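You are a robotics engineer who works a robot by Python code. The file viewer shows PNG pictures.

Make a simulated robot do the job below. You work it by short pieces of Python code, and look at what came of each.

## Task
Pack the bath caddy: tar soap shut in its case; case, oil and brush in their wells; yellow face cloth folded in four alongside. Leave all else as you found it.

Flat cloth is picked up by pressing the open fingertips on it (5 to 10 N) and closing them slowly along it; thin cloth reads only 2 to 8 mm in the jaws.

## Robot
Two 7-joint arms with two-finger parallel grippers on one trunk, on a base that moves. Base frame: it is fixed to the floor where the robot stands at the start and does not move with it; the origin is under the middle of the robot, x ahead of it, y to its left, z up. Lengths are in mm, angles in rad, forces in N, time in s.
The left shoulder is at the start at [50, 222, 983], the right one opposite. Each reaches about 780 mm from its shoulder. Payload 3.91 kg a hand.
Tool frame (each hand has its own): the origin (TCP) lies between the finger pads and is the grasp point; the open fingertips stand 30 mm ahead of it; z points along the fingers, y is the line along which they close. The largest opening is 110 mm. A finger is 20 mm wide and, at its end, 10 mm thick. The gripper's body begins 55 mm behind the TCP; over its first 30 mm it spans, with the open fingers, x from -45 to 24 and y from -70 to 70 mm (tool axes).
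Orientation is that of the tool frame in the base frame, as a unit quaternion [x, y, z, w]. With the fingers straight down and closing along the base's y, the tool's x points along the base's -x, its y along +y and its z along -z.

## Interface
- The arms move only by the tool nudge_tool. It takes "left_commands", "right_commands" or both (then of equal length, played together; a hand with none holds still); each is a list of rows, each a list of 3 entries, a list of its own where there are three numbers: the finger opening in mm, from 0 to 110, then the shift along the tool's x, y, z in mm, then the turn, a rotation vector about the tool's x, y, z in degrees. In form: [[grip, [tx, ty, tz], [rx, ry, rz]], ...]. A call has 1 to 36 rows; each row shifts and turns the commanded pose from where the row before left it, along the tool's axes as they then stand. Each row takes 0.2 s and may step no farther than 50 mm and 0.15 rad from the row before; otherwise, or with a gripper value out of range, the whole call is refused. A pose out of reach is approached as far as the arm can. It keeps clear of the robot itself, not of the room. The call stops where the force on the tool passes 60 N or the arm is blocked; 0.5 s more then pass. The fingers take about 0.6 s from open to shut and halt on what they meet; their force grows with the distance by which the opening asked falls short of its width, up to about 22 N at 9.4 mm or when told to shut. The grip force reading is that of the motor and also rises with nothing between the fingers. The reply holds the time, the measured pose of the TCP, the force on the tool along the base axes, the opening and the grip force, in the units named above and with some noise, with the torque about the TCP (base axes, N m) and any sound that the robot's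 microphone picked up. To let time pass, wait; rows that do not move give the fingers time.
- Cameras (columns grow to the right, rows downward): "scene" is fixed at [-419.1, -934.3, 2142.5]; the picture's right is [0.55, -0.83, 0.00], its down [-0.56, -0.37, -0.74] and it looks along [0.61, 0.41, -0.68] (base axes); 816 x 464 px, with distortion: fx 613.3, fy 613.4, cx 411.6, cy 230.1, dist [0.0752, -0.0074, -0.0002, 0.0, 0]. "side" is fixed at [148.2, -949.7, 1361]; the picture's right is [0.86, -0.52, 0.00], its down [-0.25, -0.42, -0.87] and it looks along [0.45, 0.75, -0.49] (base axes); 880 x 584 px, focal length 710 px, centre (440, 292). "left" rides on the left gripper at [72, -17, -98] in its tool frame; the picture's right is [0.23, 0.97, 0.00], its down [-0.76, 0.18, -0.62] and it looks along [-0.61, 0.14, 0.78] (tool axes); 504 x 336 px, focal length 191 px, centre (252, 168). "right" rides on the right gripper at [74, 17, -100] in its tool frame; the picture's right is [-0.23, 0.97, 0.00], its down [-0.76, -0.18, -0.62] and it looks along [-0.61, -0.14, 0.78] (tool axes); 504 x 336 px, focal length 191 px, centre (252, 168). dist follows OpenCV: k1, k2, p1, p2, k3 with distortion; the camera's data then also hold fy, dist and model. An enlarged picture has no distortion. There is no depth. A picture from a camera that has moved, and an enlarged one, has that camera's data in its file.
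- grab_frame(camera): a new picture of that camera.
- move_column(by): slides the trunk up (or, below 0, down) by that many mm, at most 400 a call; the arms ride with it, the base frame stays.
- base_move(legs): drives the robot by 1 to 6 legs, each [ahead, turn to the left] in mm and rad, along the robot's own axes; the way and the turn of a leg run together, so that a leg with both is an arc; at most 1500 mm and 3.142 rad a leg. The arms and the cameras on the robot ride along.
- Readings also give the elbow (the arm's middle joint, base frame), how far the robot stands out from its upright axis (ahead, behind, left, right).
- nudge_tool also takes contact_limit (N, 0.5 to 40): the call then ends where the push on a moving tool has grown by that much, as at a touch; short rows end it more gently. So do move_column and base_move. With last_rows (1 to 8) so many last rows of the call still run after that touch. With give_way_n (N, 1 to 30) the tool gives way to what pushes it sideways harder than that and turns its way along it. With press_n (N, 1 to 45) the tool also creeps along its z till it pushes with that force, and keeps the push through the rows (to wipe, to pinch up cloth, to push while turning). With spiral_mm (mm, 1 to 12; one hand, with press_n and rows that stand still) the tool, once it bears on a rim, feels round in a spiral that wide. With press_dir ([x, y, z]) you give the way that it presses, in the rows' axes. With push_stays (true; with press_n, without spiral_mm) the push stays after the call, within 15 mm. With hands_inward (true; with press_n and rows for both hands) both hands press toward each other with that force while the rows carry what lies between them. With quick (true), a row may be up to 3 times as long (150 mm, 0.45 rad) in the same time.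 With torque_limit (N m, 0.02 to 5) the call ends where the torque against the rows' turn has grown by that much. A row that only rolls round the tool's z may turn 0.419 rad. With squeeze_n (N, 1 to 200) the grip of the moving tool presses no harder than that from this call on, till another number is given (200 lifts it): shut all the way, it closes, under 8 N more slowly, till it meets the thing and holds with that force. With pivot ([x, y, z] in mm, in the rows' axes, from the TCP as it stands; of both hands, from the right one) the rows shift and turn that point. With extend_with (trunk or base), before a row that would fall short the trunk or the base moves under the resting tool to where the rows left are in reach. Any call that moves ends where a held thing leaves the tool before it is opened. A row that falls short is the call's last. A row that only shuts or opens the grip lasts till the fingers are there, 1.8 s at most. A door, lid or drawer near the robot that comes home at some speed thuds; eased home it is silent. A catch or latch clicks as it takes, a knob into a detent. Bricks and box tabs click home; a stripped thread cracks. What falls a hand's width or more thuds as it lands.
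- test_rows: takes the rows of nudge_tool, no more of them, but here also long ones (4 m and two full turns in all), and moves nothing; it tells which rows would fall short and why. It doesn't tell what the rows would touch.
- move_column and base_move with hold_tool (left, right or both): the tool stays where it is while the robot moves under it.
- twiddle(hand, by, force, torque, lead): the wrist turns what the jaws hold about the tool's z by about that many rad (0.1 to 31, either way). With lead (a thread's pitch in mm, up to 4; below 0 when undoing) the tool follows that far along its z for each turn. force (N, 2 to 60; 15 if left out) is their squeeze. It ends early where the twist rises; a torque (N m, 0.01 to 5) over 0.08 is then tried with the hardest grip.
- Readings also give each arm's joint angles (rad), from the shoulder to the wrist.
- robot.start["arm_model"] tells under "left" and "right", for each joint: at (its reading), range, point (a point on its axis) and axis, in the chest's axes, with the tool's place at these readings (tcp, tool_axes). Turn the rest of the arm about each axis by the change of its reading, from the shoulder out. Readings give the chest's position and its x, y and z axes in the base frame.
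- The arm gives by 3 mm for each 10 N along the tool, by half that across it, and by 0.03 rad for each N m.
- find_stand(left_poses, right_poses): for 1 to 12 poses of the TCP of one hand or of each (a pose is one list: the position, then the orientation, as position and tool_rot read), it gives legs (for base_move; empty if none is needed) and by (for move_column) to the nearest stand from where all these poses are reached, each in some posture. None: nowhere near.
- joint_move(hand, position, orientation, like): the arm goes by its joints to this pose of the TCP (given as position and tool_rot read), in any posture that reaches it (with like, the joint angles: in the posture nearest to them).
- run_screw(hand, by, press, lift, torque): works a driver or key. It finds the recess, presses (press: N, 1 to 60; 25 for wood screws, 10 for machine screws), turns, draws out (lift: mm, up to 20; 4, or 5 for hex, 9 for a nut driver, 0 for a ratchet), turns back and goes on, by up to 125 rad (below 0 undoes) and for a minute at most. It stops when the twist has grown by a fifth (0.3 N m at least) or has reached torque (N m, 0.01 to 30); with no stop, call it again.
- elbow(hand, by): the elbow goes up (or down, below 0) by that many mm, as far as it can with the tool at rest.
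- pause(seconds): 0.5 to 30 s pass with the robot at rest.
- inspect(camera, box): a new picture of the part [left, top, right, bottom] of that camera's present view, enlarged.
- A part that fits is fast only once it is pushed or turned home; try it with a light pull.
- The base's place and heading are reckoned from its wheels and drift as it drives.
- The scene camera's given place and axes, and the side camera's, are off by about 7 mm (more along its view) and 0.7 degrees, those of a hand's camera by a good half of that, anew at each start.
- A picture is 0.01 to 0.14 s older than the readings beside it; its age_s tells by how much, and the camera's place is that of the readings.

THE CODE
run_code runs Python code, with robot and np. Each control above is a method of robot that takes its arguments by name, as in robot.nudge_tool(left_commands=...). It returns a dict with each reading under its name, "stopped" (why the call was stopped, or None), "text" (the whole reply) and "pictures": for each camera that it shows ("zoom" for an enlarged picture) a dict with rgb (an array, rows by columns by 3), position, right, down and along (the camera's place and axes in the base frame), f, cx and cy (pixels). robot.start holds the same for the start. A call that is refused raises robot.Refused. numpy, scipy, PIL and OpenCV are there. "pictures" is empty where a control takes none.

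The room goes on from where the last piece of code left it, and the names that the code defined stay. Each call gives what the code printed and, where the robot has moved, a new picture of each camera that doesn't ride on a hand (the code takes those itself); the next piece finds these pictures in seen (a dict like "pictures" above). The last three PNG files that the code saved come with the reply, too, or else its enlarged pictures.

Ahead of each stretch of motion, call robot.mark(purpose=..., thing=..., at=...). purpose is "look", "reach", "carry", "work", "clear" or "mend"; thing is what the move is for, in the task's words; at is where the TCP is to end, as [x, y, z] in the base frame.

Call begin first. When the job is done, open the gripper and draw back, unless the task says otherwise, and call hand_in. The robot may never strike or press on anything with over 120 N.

Request:
begin()

```text
The code runs in /workdir/runs/start0.
clock: 0.0
left_position: [442.0, 32.6, 1089.1]
left_tool_rot: [0.0, 1.0, 0.0, -0.001]
left_contact_force: [0.5, 0.4, -0.1]
left_wrist_torque: [0.01, -0.01, -0.02]
left_finger_gap: 110.0
left_finger_force: 0.0
left_joint angles: [2.152, 0.143, -1.45, 1.051, -1.133, 2.011, -2.1]
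left_elbow: [294.5, 244.2, 1148.5]
right_position: [277.9, -293.3, 1094.2]
right_tool_rot: [0.002, 1.0, -0.001, 0.0]
right_contact_force: [1.1, -0.2, 0.0]
right_wrist_torque: [-0.03, -0.02, 0.03]
right_finger_gap: 110.0
right_finger_force: 0.1
right_joint angles: [-0.01, 2.204, 0.735, 1.852, -0.702, 1.927, -2.438]
right_elbow: [66.4, -457.3, 1173.2]
trunk travel left (down, up): [-225.0, 257.0]
robot x, y, heading: [3.0, 0.5, -0.004]
stands out: [489.0, 293.0, 312.0, 529.0]
chest position: [0.4, -0.8, 981.6]
chest axes: [[1.0, 0.0, 0.0], [0.0, 1.0, 0.0], [0.0, 0.0, 1.0]]
at 0 s; pictures: scene, side
```

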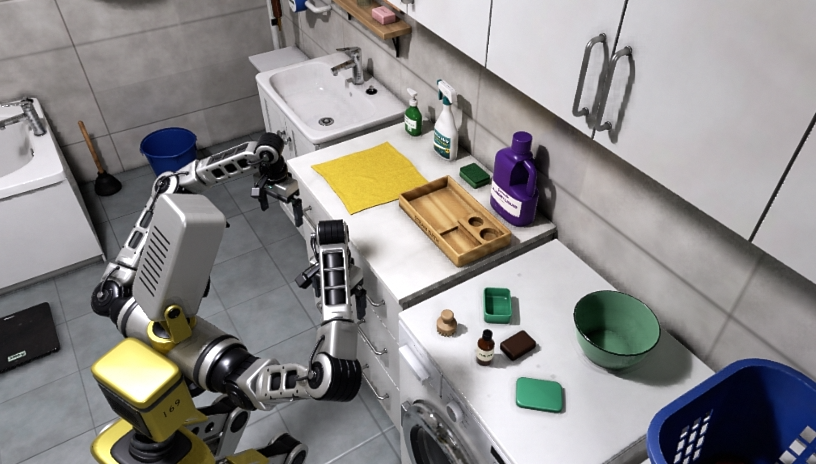

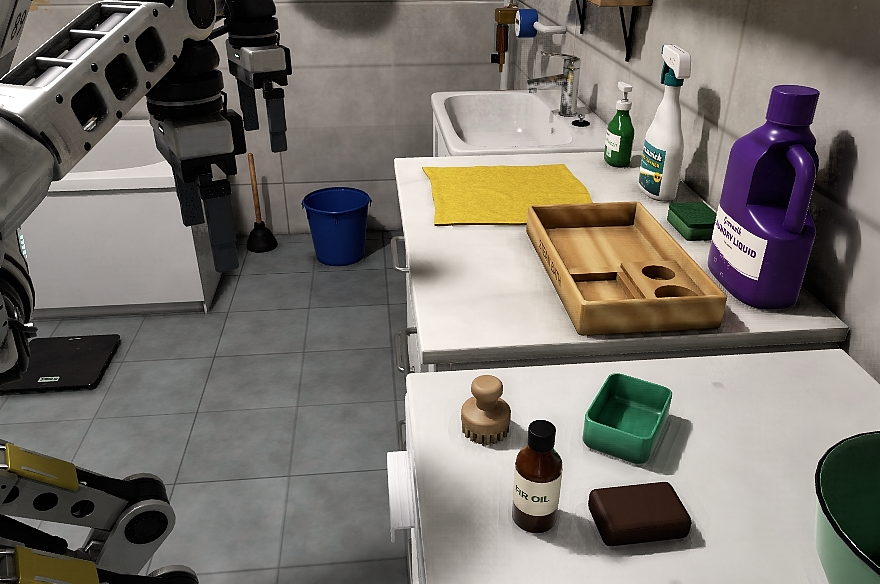

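```python
import cv2, json
from PIL import Image
print(robot.start.keys())
for k,v in robot.start['pictures'].items():
    print(k,{a:(b if a!='rgb' else b.shape) for a,b in v.items()})
print(robot.start['arm_model'])
Z={}
Z['s1']=robot.inspect(camera='scene',box=[410,260,610,420])['pictures']['zoom']
Z['s2']=robot.inspect(camera='scene',box=[380,160,540,280])['pictures']['zoom']
Z['s3']=robot.inspect(camera='scene',box=[290,120,460,240])['pictures']['zoom']
for k,v in Z.items():
    print(k,{a:(b if a!='rgb' else b.shape) for a,b in v.items()})
```

```text
dict_keys(['stopped', 'text', 'clock', 'left_position', 'left_tool_rot', 'left_contact_force', 'left_wrist_torque', 'left_finger_gap', 'left_finger_force', 'left_joint angles', 'left_elbow', 'right_position', 'right_tool_rot', 'right_contact_force', 'right_wrist_torque', 'right_finger_gap', 'right_finger_force', 'right_joint angles', 'right_elbow', 'trunk travel left (down, up)', 'robot x, y, heading', 'stands out', 'chest position', 'chest axes', 'pictures', 'arm_model'])
scene {'position': array([-419.1, -934.3, 2142.5]), 'right': array([ 0.5517, -0.8341,  0.    ]), 'down': array([-0.564 , -0.373 , -0.7367]), 'along': array([ 0.6145,  0.4064, -0.6762]), 'f': 613.3, 'cx': 411.6, 'cy': 230.1, 'fy': 613.4, 'dist': array([ 0.0752, -0.0074, -0.0002,  0.    ,  0.    ]), 'model': 'radial', 'age_s': 0.035, 'rgb': (464, 816, 3)}
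right {'position': array([ 203.2, -276.4, 1195.5]), 'right': array([2.288e-01, 9.734e-01, 4.000e-04]), 'down': array([ 0.7613, -0.1792,  0.6231]), 'along': array([ 0.6067, -0.1423, -0.7821]), 'f': 190.9, 'cx': 252.0, 'cy': 168.0, 'age_s': 0.048, 'rgb': (336, 504, 3)}
left {'position': array([ 372.1,   13.7, 1185.6]), 'right': array([-2.267e-01,  9.739e-01, -8.000e-04]), 'down': array([0.7614, 0.1777, 0.6234]), 'along': array([ 0.6073,  0.1408, -0.7819]), 'f': 190.9, 'cx': 252.0, 'cy': 168.0, 'age_s': 0.035, 'rgb': (336, 504, 3)}
side {'position': array([ 148.2, -949.7, 1361. ]), 'right': array([ 0.8555, -0.5178,  0.    ]), 'down': array([-0.2521, -0.4165, -0.8735]), 'along': array([ 0.4523,  0.7473, -0.4868]), 'f': 710.1, 'cx': 440.0, 'cy': 292.0, 'age_s': 0.048, 'rgb': (584, 880, 3)}
{'left': {'at': [2.15269, 0.14312, -1.45054, 1.04999, -1.13359, 2.00992, -2.09998], 'range': [[-1.15192, 2.96706], [-0.40143, 2.56563], [-2.56563, 2.56563], [0.03491, 2.51327], [-2.86234, 2.86234], [-2.00713, 2.00713], [-3.00197, 3.00197]], 'point': [[50.0, 157.8, 0.0], [50.0, 222.2, 0.0], [123.8, 235.0, 48.6], [297.1, 245.1, 165.5], [353.0, 185.3, 212.3], [442.5, 32.3, 295.6], [442.5, 32.3, 240.6]], 'axis': [[0.0, -1.0, 0.0], [-0.5497, 0.0, 0.8354], [-0.8268, -0.1427, -0.544], [0.56, -0.1188, -0.8199], [-0.4569, 0.7813, -0.4252], [0.8633, 0.5048, 0.0], [0.0, 0.0001, 1.0]], 'slides': [False, False, False, False, False, False, False], 'tcp': [442.5, 32.3, 105.6], 'tool_axes': [[-1.0, 0.0, 0.0], [0.0, 1.0, -0.0001], [0.0, -0.0001, -1.0]]}, 'right': {'at': [-0.00977, 2.20365, 0.73513, 1.85232, -0.70127, 1.92632, -2.43822], 'range': [[-1.15192, 2.96706], [-0.40143, 2.56563], [-2.56563, 2.56563], [0.03491, 2.51327], [-2.86234, 2.86234], [-2.00713, 2.00713], [-3.00197, 3.00197]], 'point': [[50.0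, -157.8, 0.0], [50.0, -222.2, 0.0], [50.5, -294.2, 52.8], [66.6, -454.3, 186.7], [136.9, -411.8, 233.1], [277.1, -293.3, 301.3], [277.1, -293.3, 246.3]], 'axis': [[0.0, -1.0, 0.0], [-1.0, 0.0, 0.0097], [0.0057, -0.8064, 0.5914], [-0.6648, 0.4387, 0.6047], [0.716, 0.605, 0.3483], [-0.6453, 0.7639, -0.0002], [0.0003, 0.0, -1.0]], 'slides': [False, False, False, False, False, False, False], 'tcp': [277.2, -293.3, 111.3], 'tool_axes': [[-1.0, 0.0019, -0.0003], [0.0019, 1.0, 0.0], [0.0003, 0.0, -1.0]]}}
s1 {'position': array([-419.1, -934.3, 2142.5]), 'right': array([ 0.5517, -0.8341,  0.    ]), 'down': array([-0.564 , -0.373 , -0.7367]), 'along': array([ 0.6145,  0.4064, -0.6762]), 'f': 1771.9, 'cx': 125.9, 'cy': -85.8, 'age_s': 0.035, 'rgb': (459, 816, 3)}
s2 {'position': array([-419.1, -934.3, 2142.5]), 'right': array([ 0.5517, -0.8341,  0.    ]), 'down': array([-0.564 , -0.373 , -0.7367]), 'along': array([ 0.6145,  0.4064, -0.6762]), 'f': 2348.5, 'cx': 223.3, 'cy': 267.8, 'age_s': 0.035, 'rgb': (459, 816, 3)}
s3 {'position': array([-419.1, -934.3, 2142.5]), 'right': array([ 0.5517, -0.8341,  0.    ]), 'down': array([-0.564 , -0.373 , -0.7367]), 'along': array([ 0.6145,  0.4064, -0.6762]), 'f': 2351.7, 'cx': 547.6, 'cy': 420.9, 'age_s': 0.035, 'rgb': (459, 816, 3)}
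at 0 s; pictures: 002_zoom.png, 003_zoom.png, 004_zoom.png
```

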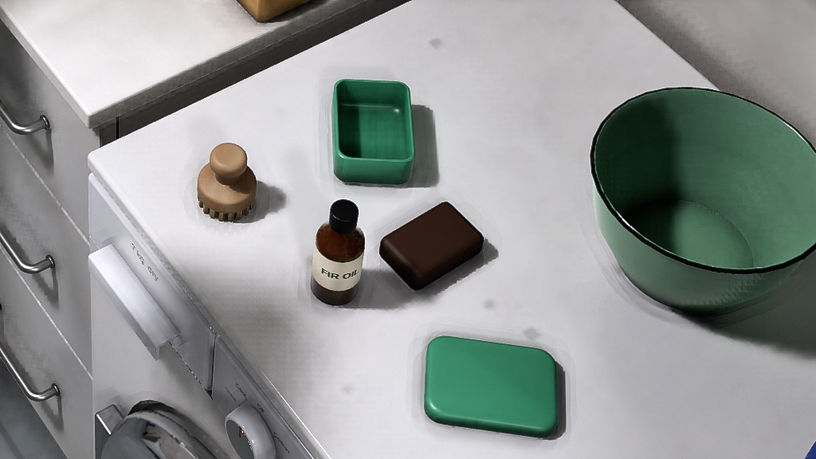

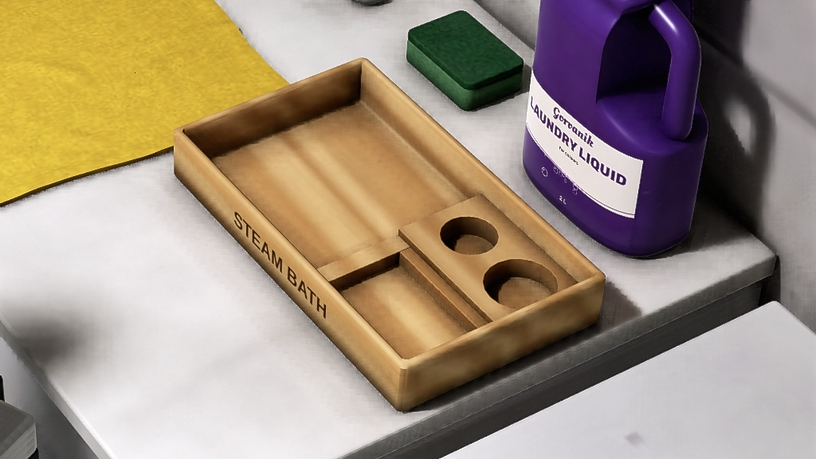

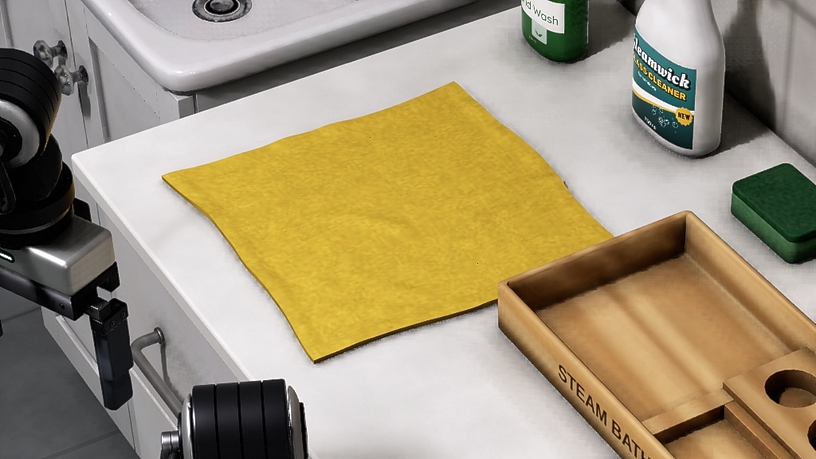

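```python
Z['d1']=robot.inspect(camera='side',box=[440,350,740,570])['pictures']['zoom']
Z['d2']=robot.inspect(camera='side',box=[500,180,760,360])['pictures']['zoom']
Z['d3']=robot.inspect(camera='side',box=[380,120,660,270])['pictures']['zoom']
for k,v in Z.items():
    print(k,{a:(b if a!='rgb' else b.shape) for a,b in v.items() if a in('f','cx','cy','rgb')})
```

```text
s1 {'f': 1771.9, 'cx': 125.9, 'cy': -85.8, 'rgb': (459, 816, 3)}
s2 {'f': 2348.5, 'cx': 223.3, 'cy': 267.8, 'rgb': (459, 816, 3)}
s3 {'f': 2351.7, 'cx': 547.6, 'cy': 420.9, 'rgb': (459, 816, 3)}
d1 {'f': 1885.1, 'cx': 41.8, 'cy': -154.0, 'rgb': (584, 880, 3)}
d2 {'f': 2304.0, 'cx': -176.4, 'cy': 363.4, 'rgb': (584, 880, 3)}
d3 {'f': 2231.9, 'cx': 188.6, 'cy': 596.9, 'rgb': (584, 880, 3)}
at 0 s; pictures: 005_zoom.png, 006_zoom.png, 007_zoom.png
```

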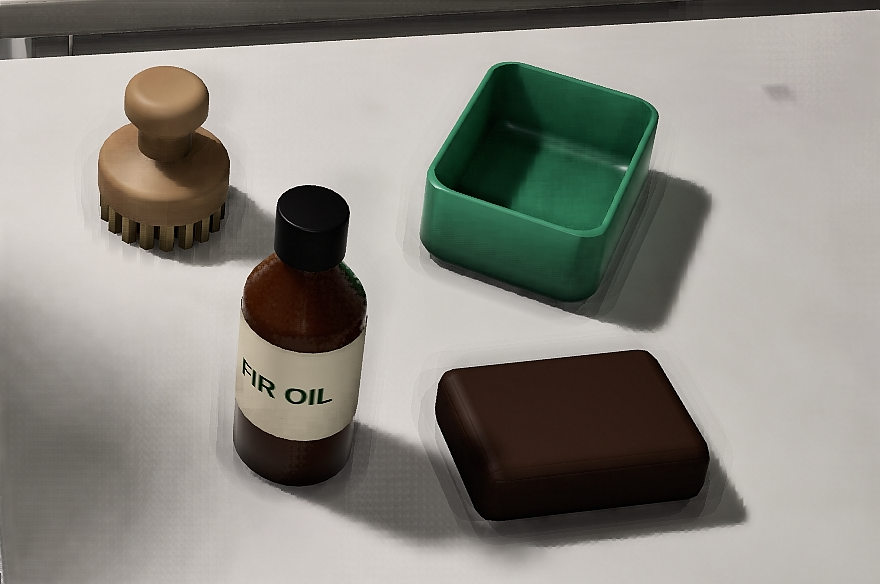

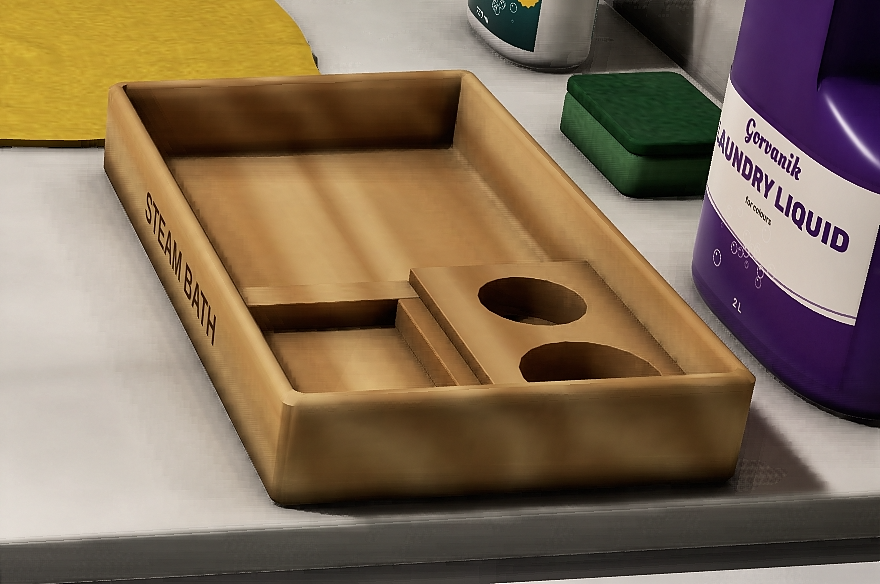

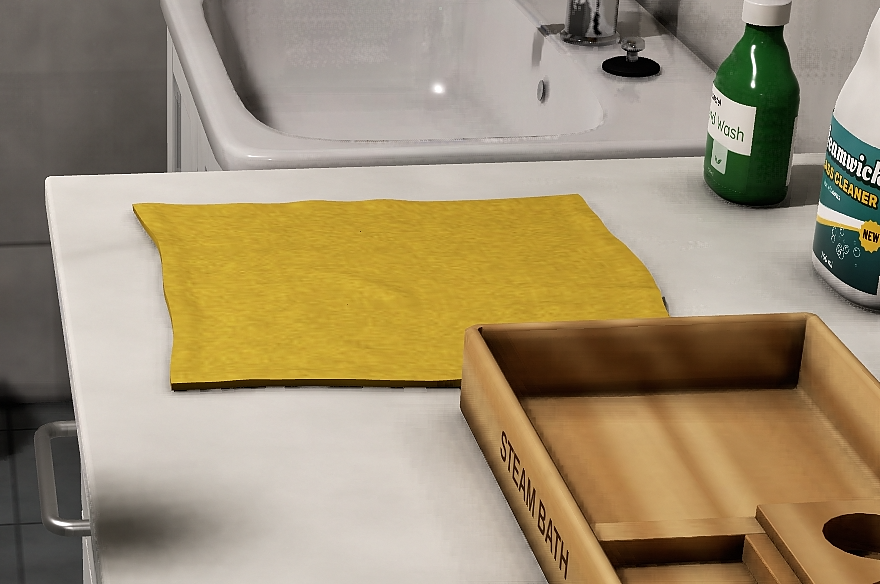

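```python
for h in ('left','right'):
    p=robot.grab_frame(camera=h)['pictures'][h]
    Z[h+'0']=p
    Image.fromarray(p['rgb']).resize((1008,672),Image.LANCZOS).save(h+'0.png')
```

```text
at 0 s; pictures: left0.png, right0.png
```

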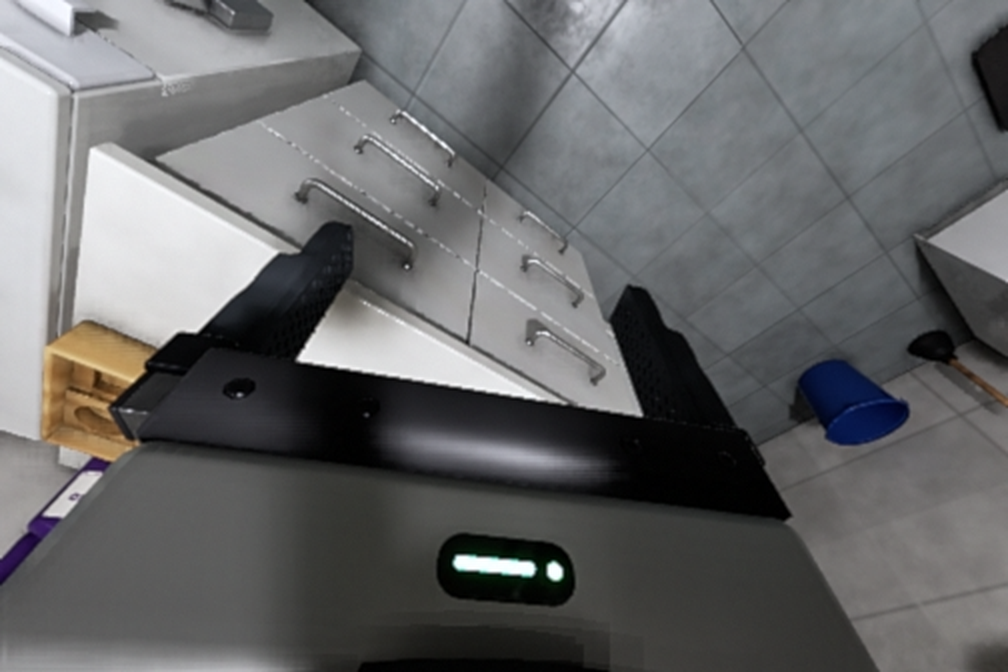

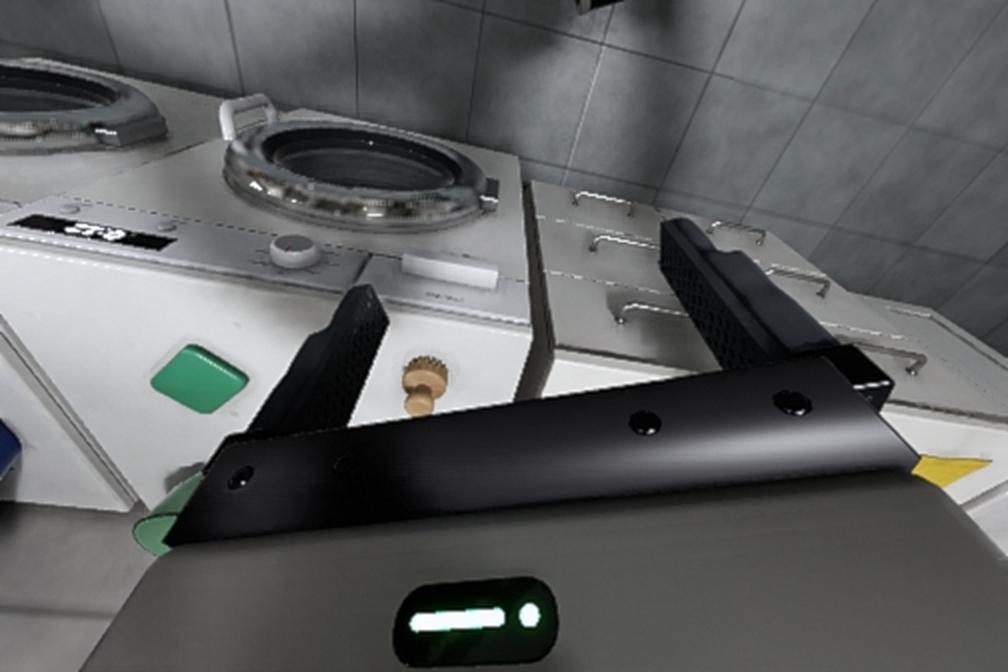

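```python
from scipy.spatial.transform import Rotation as Rot
from scipy.optimize import least_squares
np.set_printoptions(precision=1,suppress=True,linewidth=160)
def ray(p,uv):
    x=(uv[0]-p['cx'])/p['f']; y=(uv[1]-p['cy'])/p.get('fy',p['f'])
    if 'dist' in p and p['dist'] is not None:
        K=np.eye(3)
        x,y=cv2.undistortPoints(np.array([[[x,y]]],float),K,np.array(p['dist'],float))[0,0]
    d=x*np.array(p['right'])+y*np.array(p['down'])+np.array(p['along'])
    return np.array(p['position'],float),d/np.linalg.norm(d)
def proj(p,X):
    X=np.array(X,float)-p['position']
    z=X@p['along']; x=X@p['right']/z; y=X@p['down']/z
    if 'dist' in p and p['dist'] is not None:
        k=p['dist']; r2=x*x+y*y; s=1+k[0]*r2+k[1]*r2*r2
        x,y=x*s,y*s
    return np.stack([p['cx']+p['f']*x,p['cy']+p['f']*y],-1)
def tri(*obs):
    A=np.zeros((3,3));b=np.zeros(3);rs=[]
    for p,uv in obs:
        o,d=ray(p,uv);M=np.eye(3)-np.outer(d,d);A+=M;b+=M@o;rs.append((o,M))
    X=np.linalg.solve(A,b)
    return X,[round(float(np.linalg.norm(M@(X-o))),1) for o,M in rs]
def onz(p,uv,z):
    o,d=ray(p,uv);return o+d*(z-o[2])/d[2]
pairs={'A':(('s2',(175,130)),('d2',(110,86))),'B':(('s2',(363,58)),('d2',(468,71))),'C':(('s2',(605,277)),('d2',(754,376))),'D':(('s2',(403,367)),('d2',(287,398))),
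"D'":(('s2',(402,411)),('d2',(277,503))),"C'":(('s2',(601,318)),('d2',(736,479))),"A'":(('s2',(175,174)),('d2',(105,168))),
'w1':(('s2',(469,236)),('d2',(532,301))),
'cl1':(('s3',(162,177)),('d3',(133,205))),'cl2':(('s3',(455,81)),('d3',(580,194))),'cl3':(('s3',(314,360)),('d3',(171,384))),
'ctr':(('s3',(72,155)),('d3',(46,178))),
'cap':(('s1',(344,210)),('d1',(313,207))),'knob':(('s1',(229,155)),('d1',(167,88))),
'case':(('s1',(372,119)),('d1',(543,148))),'soap':(('s1',(432,238)),('d1',(575,408)))}
for k,((a,ua),(b,ub)) in pairs.items():
    print(k,*tri((Z[a],ua),(Z[b],ub)))
```

```text
A [856.7 -51.9 889.2] [12.3, 12.3]
B [1027.  -138.1  892.6] [13.7, 13.7]
C [ 879.6 -445.6  899.2] [11.7, 11.7]
D [ 712.4 -358.1  893.5] [11.1, 11.1]
D' [ 715.2 -357.6  842.6] [10.3, 10.3]
C' [ 888.8 -442.9  845.8] [10.8, 10.8]
A' [856.8 -51.4 841. ] [12.9, 12.9]
w1 [ 892.3 -319.   872.1] [12.2, 12.2]
cl1 [865.3 332.7 841. ] [15.2, 15.2]
cl2 [1140.1  190.6  843.1] [15.8, 15.8]
cl3 [733.3  55.6 842.5] [12.6, 12.6]
ctr [851.5 433.5 833.8] [14.8, 14.8]
cap [ 478.3 -569.6  937.8] [8.6, 8.6]
knob [ 510.3 -438.   891.7] [9.0, 9.0]
case [ 645.1 -519.1  861.9] [9.1, 9.1]
soap [ 560.6 -624.8  848.7] [9.4, 9.4]
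at 0 s; pictures: none, as the robot has not moved
```

```python
Z['d4']=robot.inspect(camera='side',box=[130,60,370,290])['pictures']['zoom']
Z['s4']=robot.inspect(camera='scene',box=[230,150,370,240])['pictures']['zoom']
Z['s5']=robot.inspect(camera='scene',box=[270,240,410,340])['pictures']['zoom']
def Rq(q): return Rot.from_quat(q).as_matrix()
st=robot.start
for h in ('left','right'):
    R=Rq(st[h+'_tool_rot']);P=np.array(st[h+'_position'])
    for y in (-60,60):
        X=P+R@np.array([0,y,30]);print(h,y,X,[ (k,proj(Z[k],X)) for k in ('d4','s4','s5')])
```

```text
left -60 [ 441.9  -27.4 1059.1] [('d4', array([501.4, 227.2])), ('s4', array([434. , 358.8])), ('s5', array([249.2, -90. ]))]
left 60 [ 441.9   92.6 1059.1] [('d4', array([431.2, 172.7])), ('s4', array([263. , 276.8])), ('s5', array([  95.2, -163.9]))]
right -60 [ 277.7 -353.4 1064.3] [('d4', array([371.9, 528.3])), ('s4', array([749.5, 823.3])), ('s5', array([533.3, 328.4]))]
right 60 [ 278.1 -233.4 1064.1] [('d4', array([288.3, 413.9])), ('s4', array([540.4, 711.8])), ('s5', array([345. , 227.9]))]
at 0 s; pictures: 010_zoom.png, 011_zoom.png, 012_zoom.png
```

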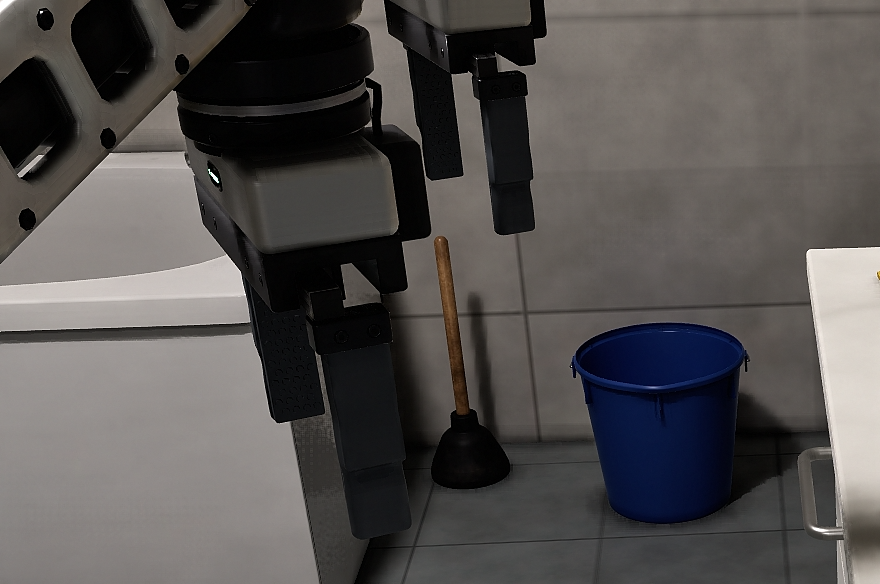

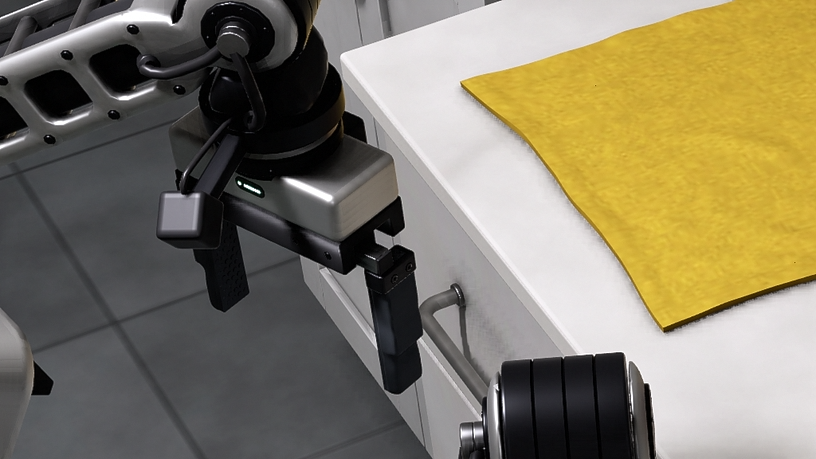

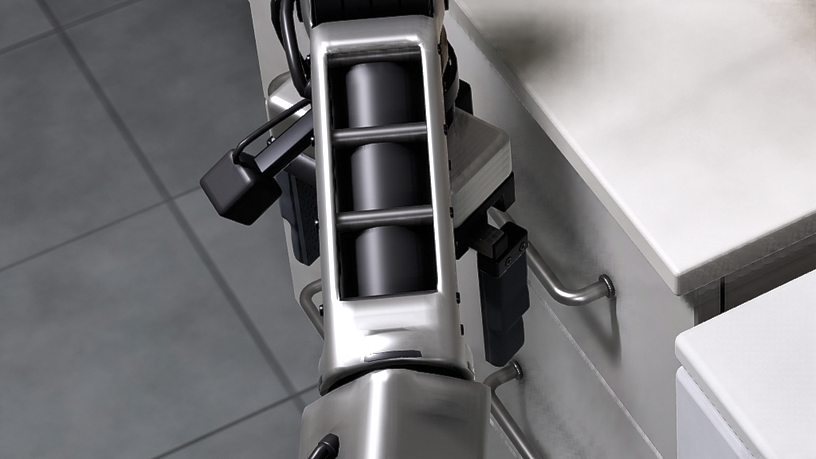

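```python
CAMOF={}
def camname(k):
    if k in CAMOF: return CAMOF[k]
    return {'s':'scene','d':'side','l':'left','r':'right'}[k[0]]
CAL={c:np.zeros(6) for c in ('scene','side','left','right')}
def corr(p,v):
    q=dict(p);M=np.stack([p['right'],p['down'],p['along']],1).astype(float)
    U,_,Vt=np.linalg.svd(M);M=U@Vt
    M2=M@Rot.from_rotvec(np.radians(v[3:])).as_matrix()
    q['position']=np.array(p['position'],float)+M@v[:3];q['right'],q['down'],q['along']=M2[:,0],M2[:,1],M2[:,2]
    return q
def C(k): return corr(Z[k],CAL[camname(k)])
def tp(st,h,v): return np.array(st[h+'_position'])+Rq(st[h+'_tool_rot'])@np.array(v,float)
KNOWN=[('d4',(515,233.5),tp(st,'left',[0,-65,30])),('d4',(445,178),tp(st,'left',[0,55,30])),('d4',(382,534),tp(st,'right',[0,-65,30])),('d4',(299,419),tp(st,'right',[0,55,30])),
('s4',(405,385),tp(st,'left',[0,-65,30])),('s4',(235,302),tp(st,'left',[0,55,30])),('s5',(509,356),tp(st,'right',[0,-65,30]))]
PTS={k:list(v) for k,v in pairs.items()}
PTS['cl1'].append(('s4',(461,82)));PTS['cl3'].append(('s4',(664,329)))
PTS['ctr']+= [('s4',(341,55)),('d4',(807,250))]
PTS['cl1'].append(('right0',(992/2,461/2)))
PTS['knob'].append(('right0',(419/2,407/2)))
PTS['ctr2']=[('s5',(678,277)),('right0',(556/2,349/2)),('left0',(92/2,150/2))]
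PTS["D'"].append(('left0',(86/2,320/2)));PTS["D"].append(('left0',(46/2,346/2)))
PTS['lid']=[('s1',(491,380)),('right0',(199/2,380/2))]
LEVEL=[['A','B','C','D'],["A'","C'","D'",'ctr','ctr2'],['cl1','cl2','cl3']]
def BA(verbose=True):
    names=list(PTS);cams=list(CAL)
    X0=np.array([tri(*[(C(k),uv) for k,uv in PTS[n]])[0] for n in names])
    def res(x,show=False):
        cal={c:x[6*i:6*i+6] for i,c in enumerate(cams)};X=dict(zip(names,x[24:].reshape(-1,3)));r=[];cc={}
        def g(k):
            if k not in cc: cc[k]=corr(Z[k],cal[camname(k)])
            return cc[k]
        for c in cams:
            s=np.array([4,4,7,.45,.45,.45]) if c in('scene','side') else np.array([2.5,2.5,3.5,.25,.25,.25])
            r+=list(cal[c]/s)
        for k,uv,P in KNOWN:
            e=proj(g(k),P)-uv;d=np.linalg.norm(P-g(k)['position'])/Z[k]['f'];r+=list(e*d/np.hypot(1.0,d))
            if show: print('known',k,e*d)
        for n in names:
            for k,uv in PTS[n]:
                e=proj(g(k),X[n])-uv;d=np.linalg.norm(X[n]-g(k)['position'])/Z[k]['f'];r+=list(e*d/np.hypot(1.2,1.5*d))
                if show and np.linalg.norm(e*d)>2: print(n,k,e*d)
        for L in LEVEL:
            z=np.array([X[n][2] for n in L]);r+=list((z-z.mean())/1.5)
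        return np.array(r)
    s=least_squares(res,np.r_[np.concatenate([CAL[c] for c in cams]),X0.ravel()],loss='soft_l1',f_scale=1.5)
    for i,c in enumerate(cams): CAL[c]=s.x[6*i:6*i+6]
    X=dict(zip(names,s.x[24:].reshape(-1,3)))
    if verbose:
        res(s.x,True)
        for c in cams: print(c,np.round(CAL[c],2).tolist())
        for n in names: print(n,X[n])
    return X
X=BA()
```

```text
known d4 [-0.7 -0.5]
known d4 [-0.6 -0.1]
known d4 [ 0.4 -0. ]
known d4 [0.5 0.1]
known s4 [ 0.9 -0. ]
known s4 [-0.4  0.3]
known s5 [ 1.1 -0.3]
D left0 [-0.8  6.6]
D' left0 [1.9 2.3]
cl1 right0 [-4.  -4.7]
ctr2 right0 [-2.  10.2]
ctr2 left0 [-1.  -4.5]
lid right0 [0.8 4.2]
scene [4.76, -0.88, 6.83, 0.36, 0.41, 0.13]
side [2.81, 1.02, -2.54, 0.13, -0.37, -0.16]
left [-0.22, 0.69, -3.37, -0.03, -0.08, -0.12]
right [-1.63, 3.16, 2.55, -0.16, -0.39, -0.14]
A [849.3 -69.4 907. ]
B [1022.8 -150.   907. ]
C [ 883.7 -450.6  907.2]
D [ 710.1 -368.7  907.2]
D' [ 711.  -369.7  858.7]
C' [ 888.4 -450.2  857.6]
A' [851.  -67.4 858.2]
w1 [ 890.8 -328.1  884.8]
cl1 [854.4 304.6 863.9]
cl2 [1128.1  169.   863.5]
cl3 [724.8  32.1 863.9]
ctr [839.  400.7 858.1]
cap [ 475.6 -580.4  954.4]
knob [ 506.8 -451.2  909.8]
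case [ 641.7 -528.9  877.8]
soap [ 555.5 -634.9  869. ]
ctr2 [ 516.1 -293.1  856.4]
lid [ 456.7 -737.9  856.7]
at 0 s; pictures: none, as the robot has not moved
```

```python
def zoom(name,cam,box):
    Z[name]=robot.inspect(camera=cam,box=box)['pictures']['zoom'];CAMOF[name]=cam
    return Z[name]
zoom('s6','scene',[440,280,576,356]);zoom('s7','scene',[470,345,606,421]);zoom('d5','side',[560,365,706,470])
```

```text
at 0 s; pictures: 013_zoom.png, 014_zoom.png, 015_zoom.png
```

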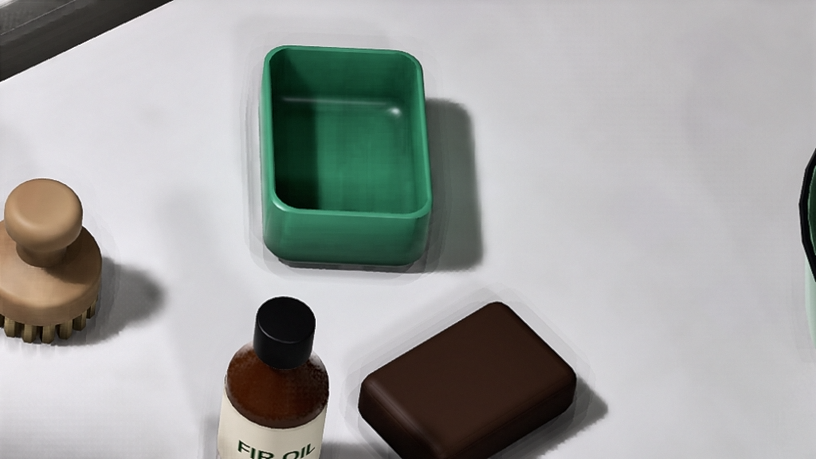

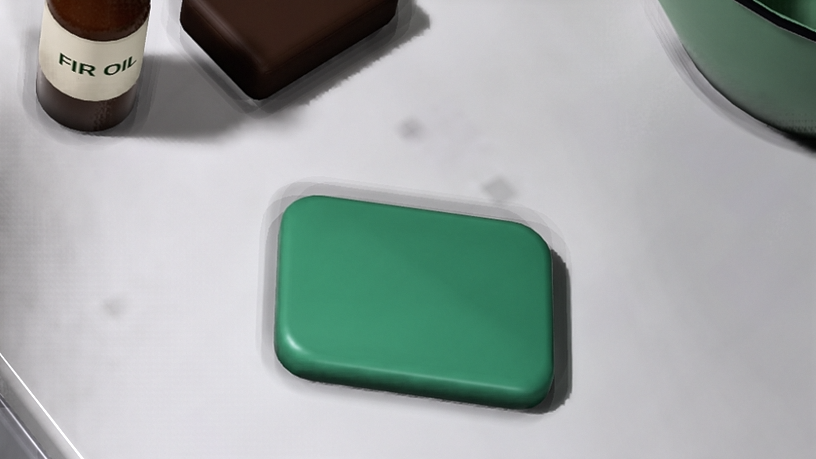

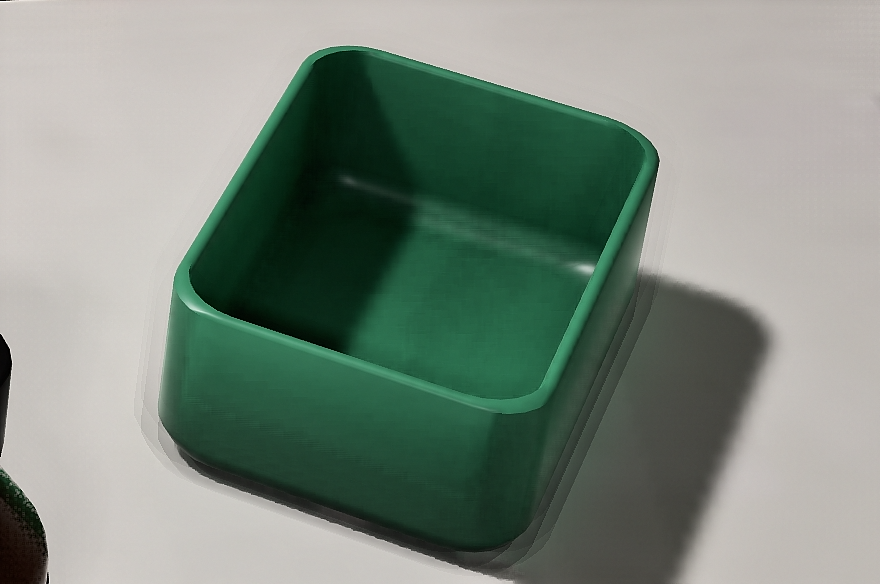

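```python
zoom('d6','side',[570,465,716,562]);zoom('d7','side',[420,370,620,540]);zoom('s8','scene',[400,195,536,271])
```

```text
at 0 s; pictures: 016_zoom.png, 017_zoom.png, 018_zoom.png
```

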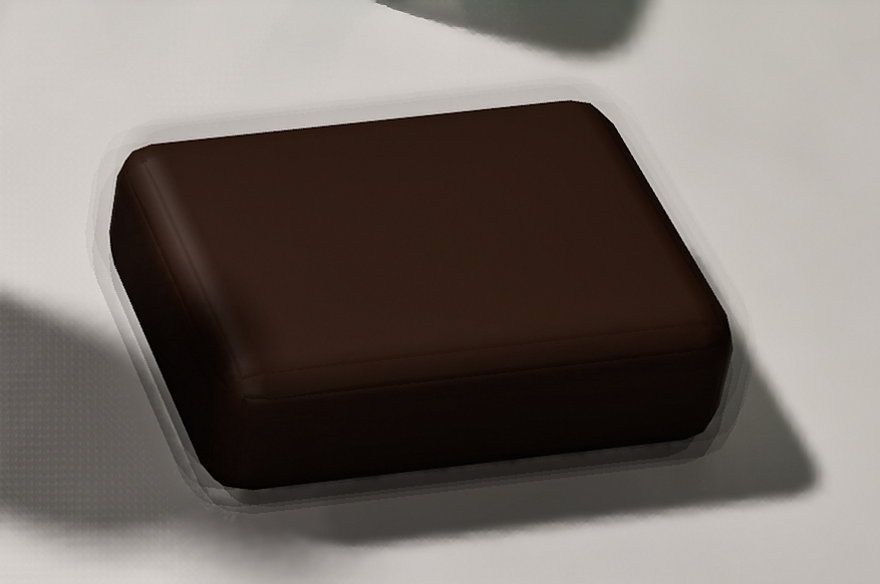

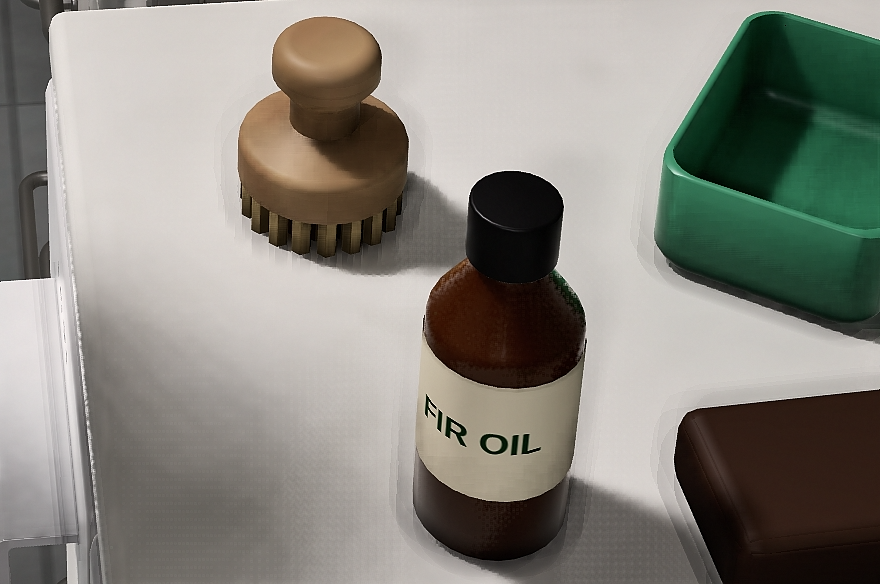

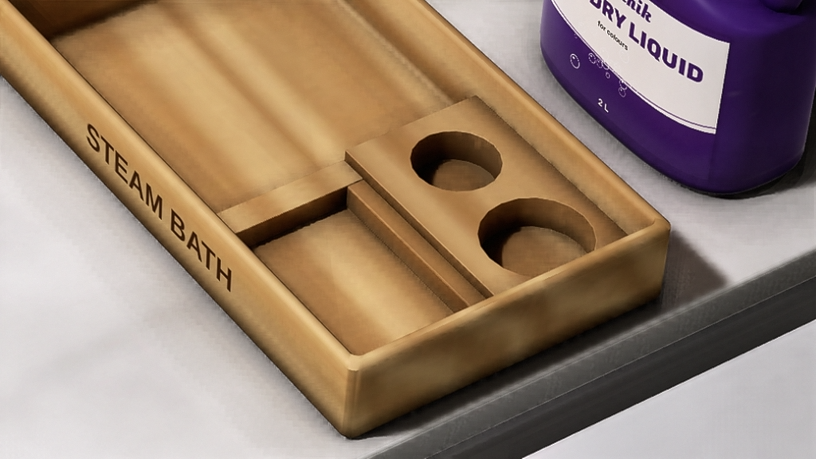

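```python
from scipy import ndimage as ndi
def hsv(k): return cv2.cvtColor(cv2.GaussianBlur(np.ascontiguousarray(Z[k]['rgb']),(3,3),0),cv2.COLOR_RGB2HSV).astype(int)
def comp(m,seed,op=2):
    m=ndi.binary_fill_holes(m)
    if op: m=ndi.binary_opening(m,iterations=op)
    l,n=ndi.label(m);i=l[int(seed[1]),int(seed[0])];assert i>0;return l==i
def green(k,seed,op=2):
    h=hsv(k);return comp((h[...,0]>60)&(h[...,0]<95)&(h[...,1]>110),seed,op)
def brown(k,seed,op=2):
    r=Z[k]['rgb'].astype(int);return comp((r[...,1]<50)&(r[...,0]<90)|((r[...,0]-r[...,1]>12)&(r[...,0]<130)),seed,op)
TH=np.radians(np.arange(0,360,6));NN=np.stack([np.cos(TH),np.sin(TH)])
def supp(m):
    y,x=np.nonzero(m^ndi.binary_erosion(m));return (np.stack([x,y],1)@NN).max(0)+0.5
def rbox(L,W,H,r,rt,rb):
    P=[]
    for sx,sy,a0 in((1,1,0),(-1,1,90),(-1,-1,180),(1,-1,270)):
        a=np.radians(a0+np.linspace(0,90,7))
        for b in np.radians([0,30,60,90]):
            for rr,z in((r-rt+rt*np.cos(b),H-rt+rt*np.sin(b)),(r-rb+rb*np.cos(b),rb-rb*np.sin(b))):
                P.append(np.stack([sx*(L/2-r)+rr*np.cos(a),sy*(W/2-r)+rr*np.sin(a),np.full(7,z)],1))
    return np.concatenate(P)
def place(P,x,y,z,yaw): return P@Rot.from_euler('z',yaw,degrees=True).as_matrix().T+[x,y,z]
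def fit(model,p0,views,free=None,prior={}):
    names=free or list(p0);S=[(C(k) if isinstance(k,str) else k,supp(m)) for k,m in views]
    def res(x):
        p=dict(p0);p.update(zip(names,x));P=model(p);r=[]
        for c,s in S:
            d=np.linalg.norm(P.mean(0)-c['position'])/c['f'];r+=list(((proj(c,P)@NN).max(0)-s)*d)
        for n,(v,sg) in prior.items(): r.append((p[n]-v)/sg)
        return np.array(r)
    s=least_squares(res,[p0[n] for n in names],loss='soft_l1',f_scale=.7);p=dict(p0);p.update(zip(names,s.x))
    print({a:round(float(b),1) for a,b in p.items()},'rms',round(float(np.sqrt(np.mean(s.fun**2))),2));return p
mbox=lambda p: place(rbox(p['L'],p['W'],p['H'],p['r'],p['rt'],p['rb']),p['x'],p['y'],p['z'],p['yaw'])
case=fit(mbox,dict(x=641,y=-529,z=843,yaw=35,L=95,W=68,H=36,r=10,rt=1,rb=4),[('s6',green('s6',(340,140))),('d5',green('d5',(400,300)))],free=['x','y','z','yaw','L','W','H','r','rb'])
soap=fit(mbox,dict(x=555,y=-635,z=843,yaw=-25,L=80,W=55,H=25,r=5,rt=4,rb=4),[('s1',brown('s1',(430,240))),('d6',brown('d6',(400,300)))])
lid=fit(mbox,dict(x=456,y=-738,z=case['z'],yaw=-60,L=100,W=70,H=14,r=12,rt=4,rb=1),[('s7',green('s7',(400,300)))],free=['x','y','yaw','L','W','H','r','rt'])
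def topview(k,z,c,size=(400,400),s=3,yaw=0):
    cam=C(k);R=Rot.from_euler('z',yaw,degrees=True).as_matrix()
    j,i=np.meshgrid(np.arange(size[0]*s),np.arange(size[1]*s))
    loc=np.stack([(size[1]/2-i/s),(size[0]/2-j/s),0*i],-1)
    uv=proj(cam,loc@R.T+[c[0],c[1],z]).astype(np.float32)
    return cv2.remap(np.ascontiguousarray(Z[k]['rgb']),uv[...,0],uv[...,1],cv2.INTER_CUBIC)
for k,uvs in {'blk1':(('s8',(346,150)),('d2',(411,269))),'blk2':(('s8',(475,95)),('d2',(588,261))),'cw1':(('s8',(348,186)),('d2',(398,299))),'cw1b':(('s8',(347,208)),('d2',(396,327))),'fl1':(('s2',(360,98)),('d2',(453,147)))}.items():
    print(k,*tri(*[(C(a),u) for a,u in uvs]))
```

```text
{'x': 639.8, 'y': -531.5, 'z': 834.1, 'yaw': 30.0, 'L': 96.1, 'W': 71.9, 'H': 50.6, 'r': 13.3, 'rt': 1.0, 'rb': 22.4} rms 0.79
{'x': 554.2, 'y': -636.3, 'z': 849.9, 'yaw': -23.2, 'L': 81.3, 'W': 58.0, 'H': 22.9, 'r': 9.3, 'rt': 8.3, 'rb': -0.2} rms 0.58
{'x': 464.1, 'y': -737.0, 'z': 834.1, 'yaw': -66.1, 'L': 107.8, 'W': 80.9, 'H': 10.3, 'r': 13.9, 'rt': 2.6, 'rb': 1.0} rms 0.23
blk1 [ 867.6 -276.1  884.6] [0.1, 0.1]
blk2 [ 945.3 -310.2  883.1] [0.6, 0.6]
cw1 [ 849.2 -288.1  879.3] [0.2, 0.2]
cw1b [ 849.1 -288.9  865. ] [0.3, 0.3]
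fl1 [1020.8 -149.6  863.8] [0.2, 0.2]
at 0 s; pictures: none, as the robot has not moved
```

```python
def ov(k,m=None,P=None):
    im=Z[k]['rgb'].copy()
    if m is not None: im[m^ndi.binary_erosion(m)]=(255,0,0)
    if P is not None:
        h=cv2.convexHull(proj(C(k),P).astype(np.float32));cv2.polylines(im,[np.round(h*8).astype(np.int32)],True,(0,80,255),1,cv2.LINE_AA,3)
    return im
def save(name,*ims):
    H=max(i.shape[0] for i in ims);Image.fromarray(np.concatenate([np.pad(i,((0,H-i.shape[0]),(0,4),(0,0))) for i in ims],1)).save(name)
save('a.png',ov('s6',green('s6',(340,140)),mbox(case)),ov('d5',green('d5',(400,300)),mbox(case)))
save('b.png',topview('s6',884,(640,-530),(140,140),4,30),topview('d5',884,(640,-530),(140,140),4,30))
save('c.png',topview('s8',884,(830,-340),(200,240),3,-25),topview('d2',884,(830,-340),(200,240),3,-25))
```

```text
at 0 s; pictures: a.png, b.png, c.png
```

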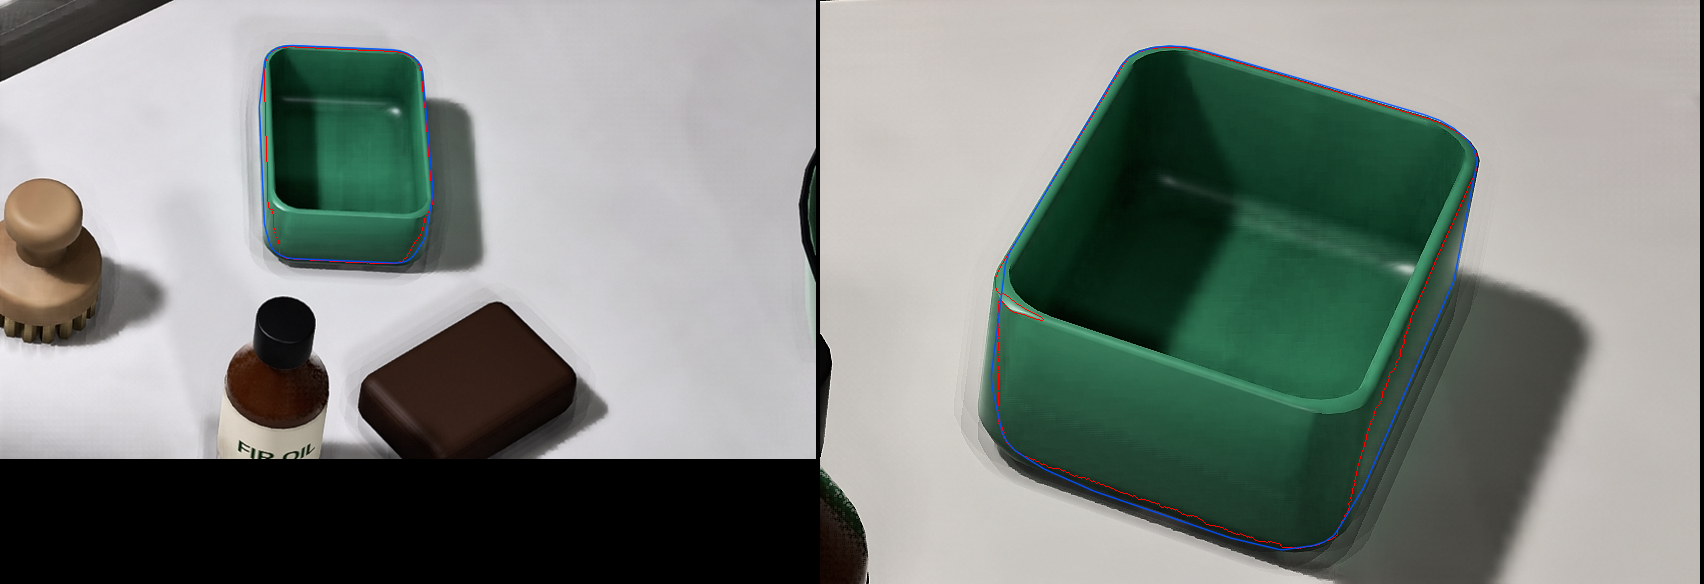

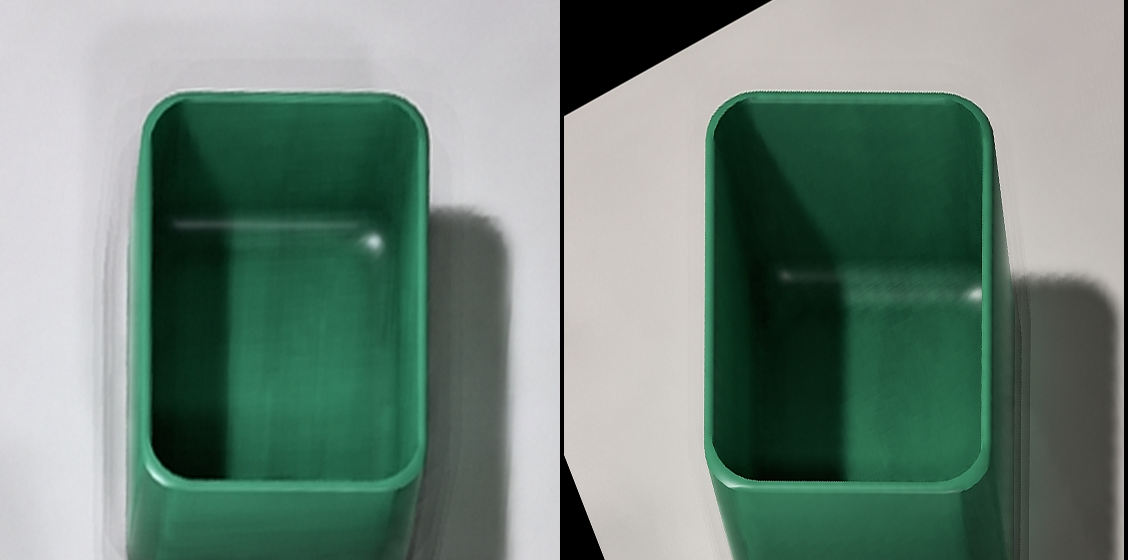

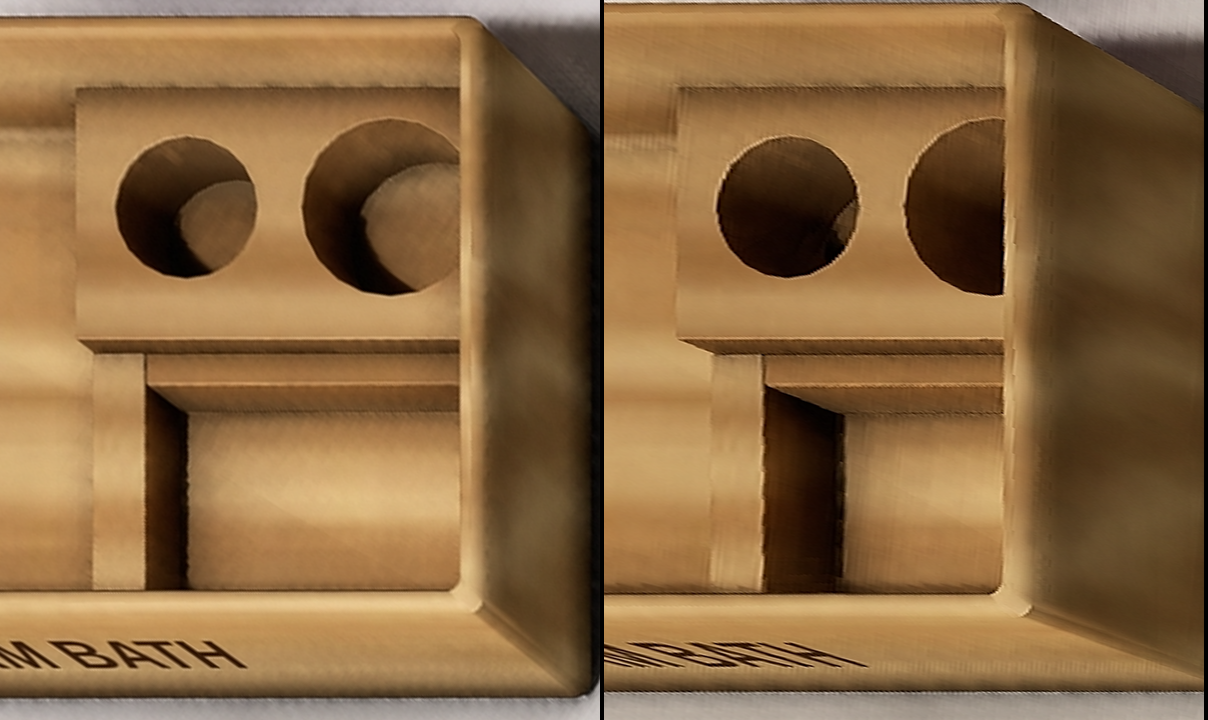

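```python
def green2(k,seed,op=2,t=12):
    r=cv2.GaussianBlur(np.ascontiguousarray(Z[k]['rgb']),(3,3),0).astype(int);return comp((r[...,1]-r[...,0]>t)&(r[...,1]>=r[...,2]),seed,op)
case=fit(mbox,dict(x=641,y=-529,z=850,yaw=30,L=99,W=71,H=35,r=12,rt=1,rb=4),[('s6',green2('s6',(340,140),t=18)),('d5',green2('d5',(400,300),t=14))],free=['x','y','z','yaw','L','W','H','r','rb'])
lid=fit(mbox,dict(x=456,y=-738,z=850,yaw=-66,L=100,W=70,H=12,r=12,rt=4,rb=1),[('s7',green2('s7',(400,300),t=25))],free=['x','y','yaw','L','W','H','r','rt'])
save('a.png',ov('s7',None,mbox(lid)),ov('d5',green2('d5',(400,300),t=14),mbox(case)))
def cyl(prof,x,y,z):
    a=np.radians(np.arange(0,360,10));return np.concatenate([np.stack([x+r*np.cos(a),y+r*np.sin(a),np.full(36,z+h)],1) for r,h in prof])
def drawc(k,prof,x,y,z,im=None):
    im=Z[k]['rgb'].copy() if im is None else im
    for r,h in prof:
        cv2.polylines(im,[np.round(proj(C(k),cyl([(r,h)],x,y,z))*8).astype(np.int32)],True,(0,120,255),1,cv2.LINE_AA,3)
    return im
print(tri((C('d7'),(516,200)),(C('s6'),(286,320))),tri((C('d7'),(327,45)),(C('s6'),(44,202))))
oilp=[(20,1),(20,70),(11.5,86),(11.5,104)];brp=[(24,0),(25,14),(25,28),(16,48),(16,56),(10,62)]
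im=drawc('d7',oilp,475.8,-580.2,850);im=drawc('d7',brp,506.5,-451,850,im)
im2=drawc('s6',oilp,475.8,-580.2,850);im2=drawc('s6',brp,506.5,-451,850,im2)
save('b.png',im,im2)
zoom('d8','side',[690,380,880,584])
save('c.png',Z['d8']['rgb'])
```

```text
{'x': 639.0, 'y': -531.6, 'z': 843.3, 'yaw': 29.7, 'L': 99.4, 'W': 72.9, 'H': 40.8, 'r': 12.7, 'rt': 1.0, 'rb': 11.2} rms 0.25
{'x': 453.4, 'y': -738.9, 'z': 850.0, 'yaw': -65.7, 'L': 107.2, 'W': 78.5, 'H': 12.8, 'r': 13.7, 'rt': 4.1, 'rb': 1.0} rms 0.29
(array([ 474.8, -581.2,  955.1]), [0.1, 0.1]) (array([ 507.4, -450.7,  909.8]), [0.7, 0.7])
at 0 s; pictures: a.png, b.png, c.png
```

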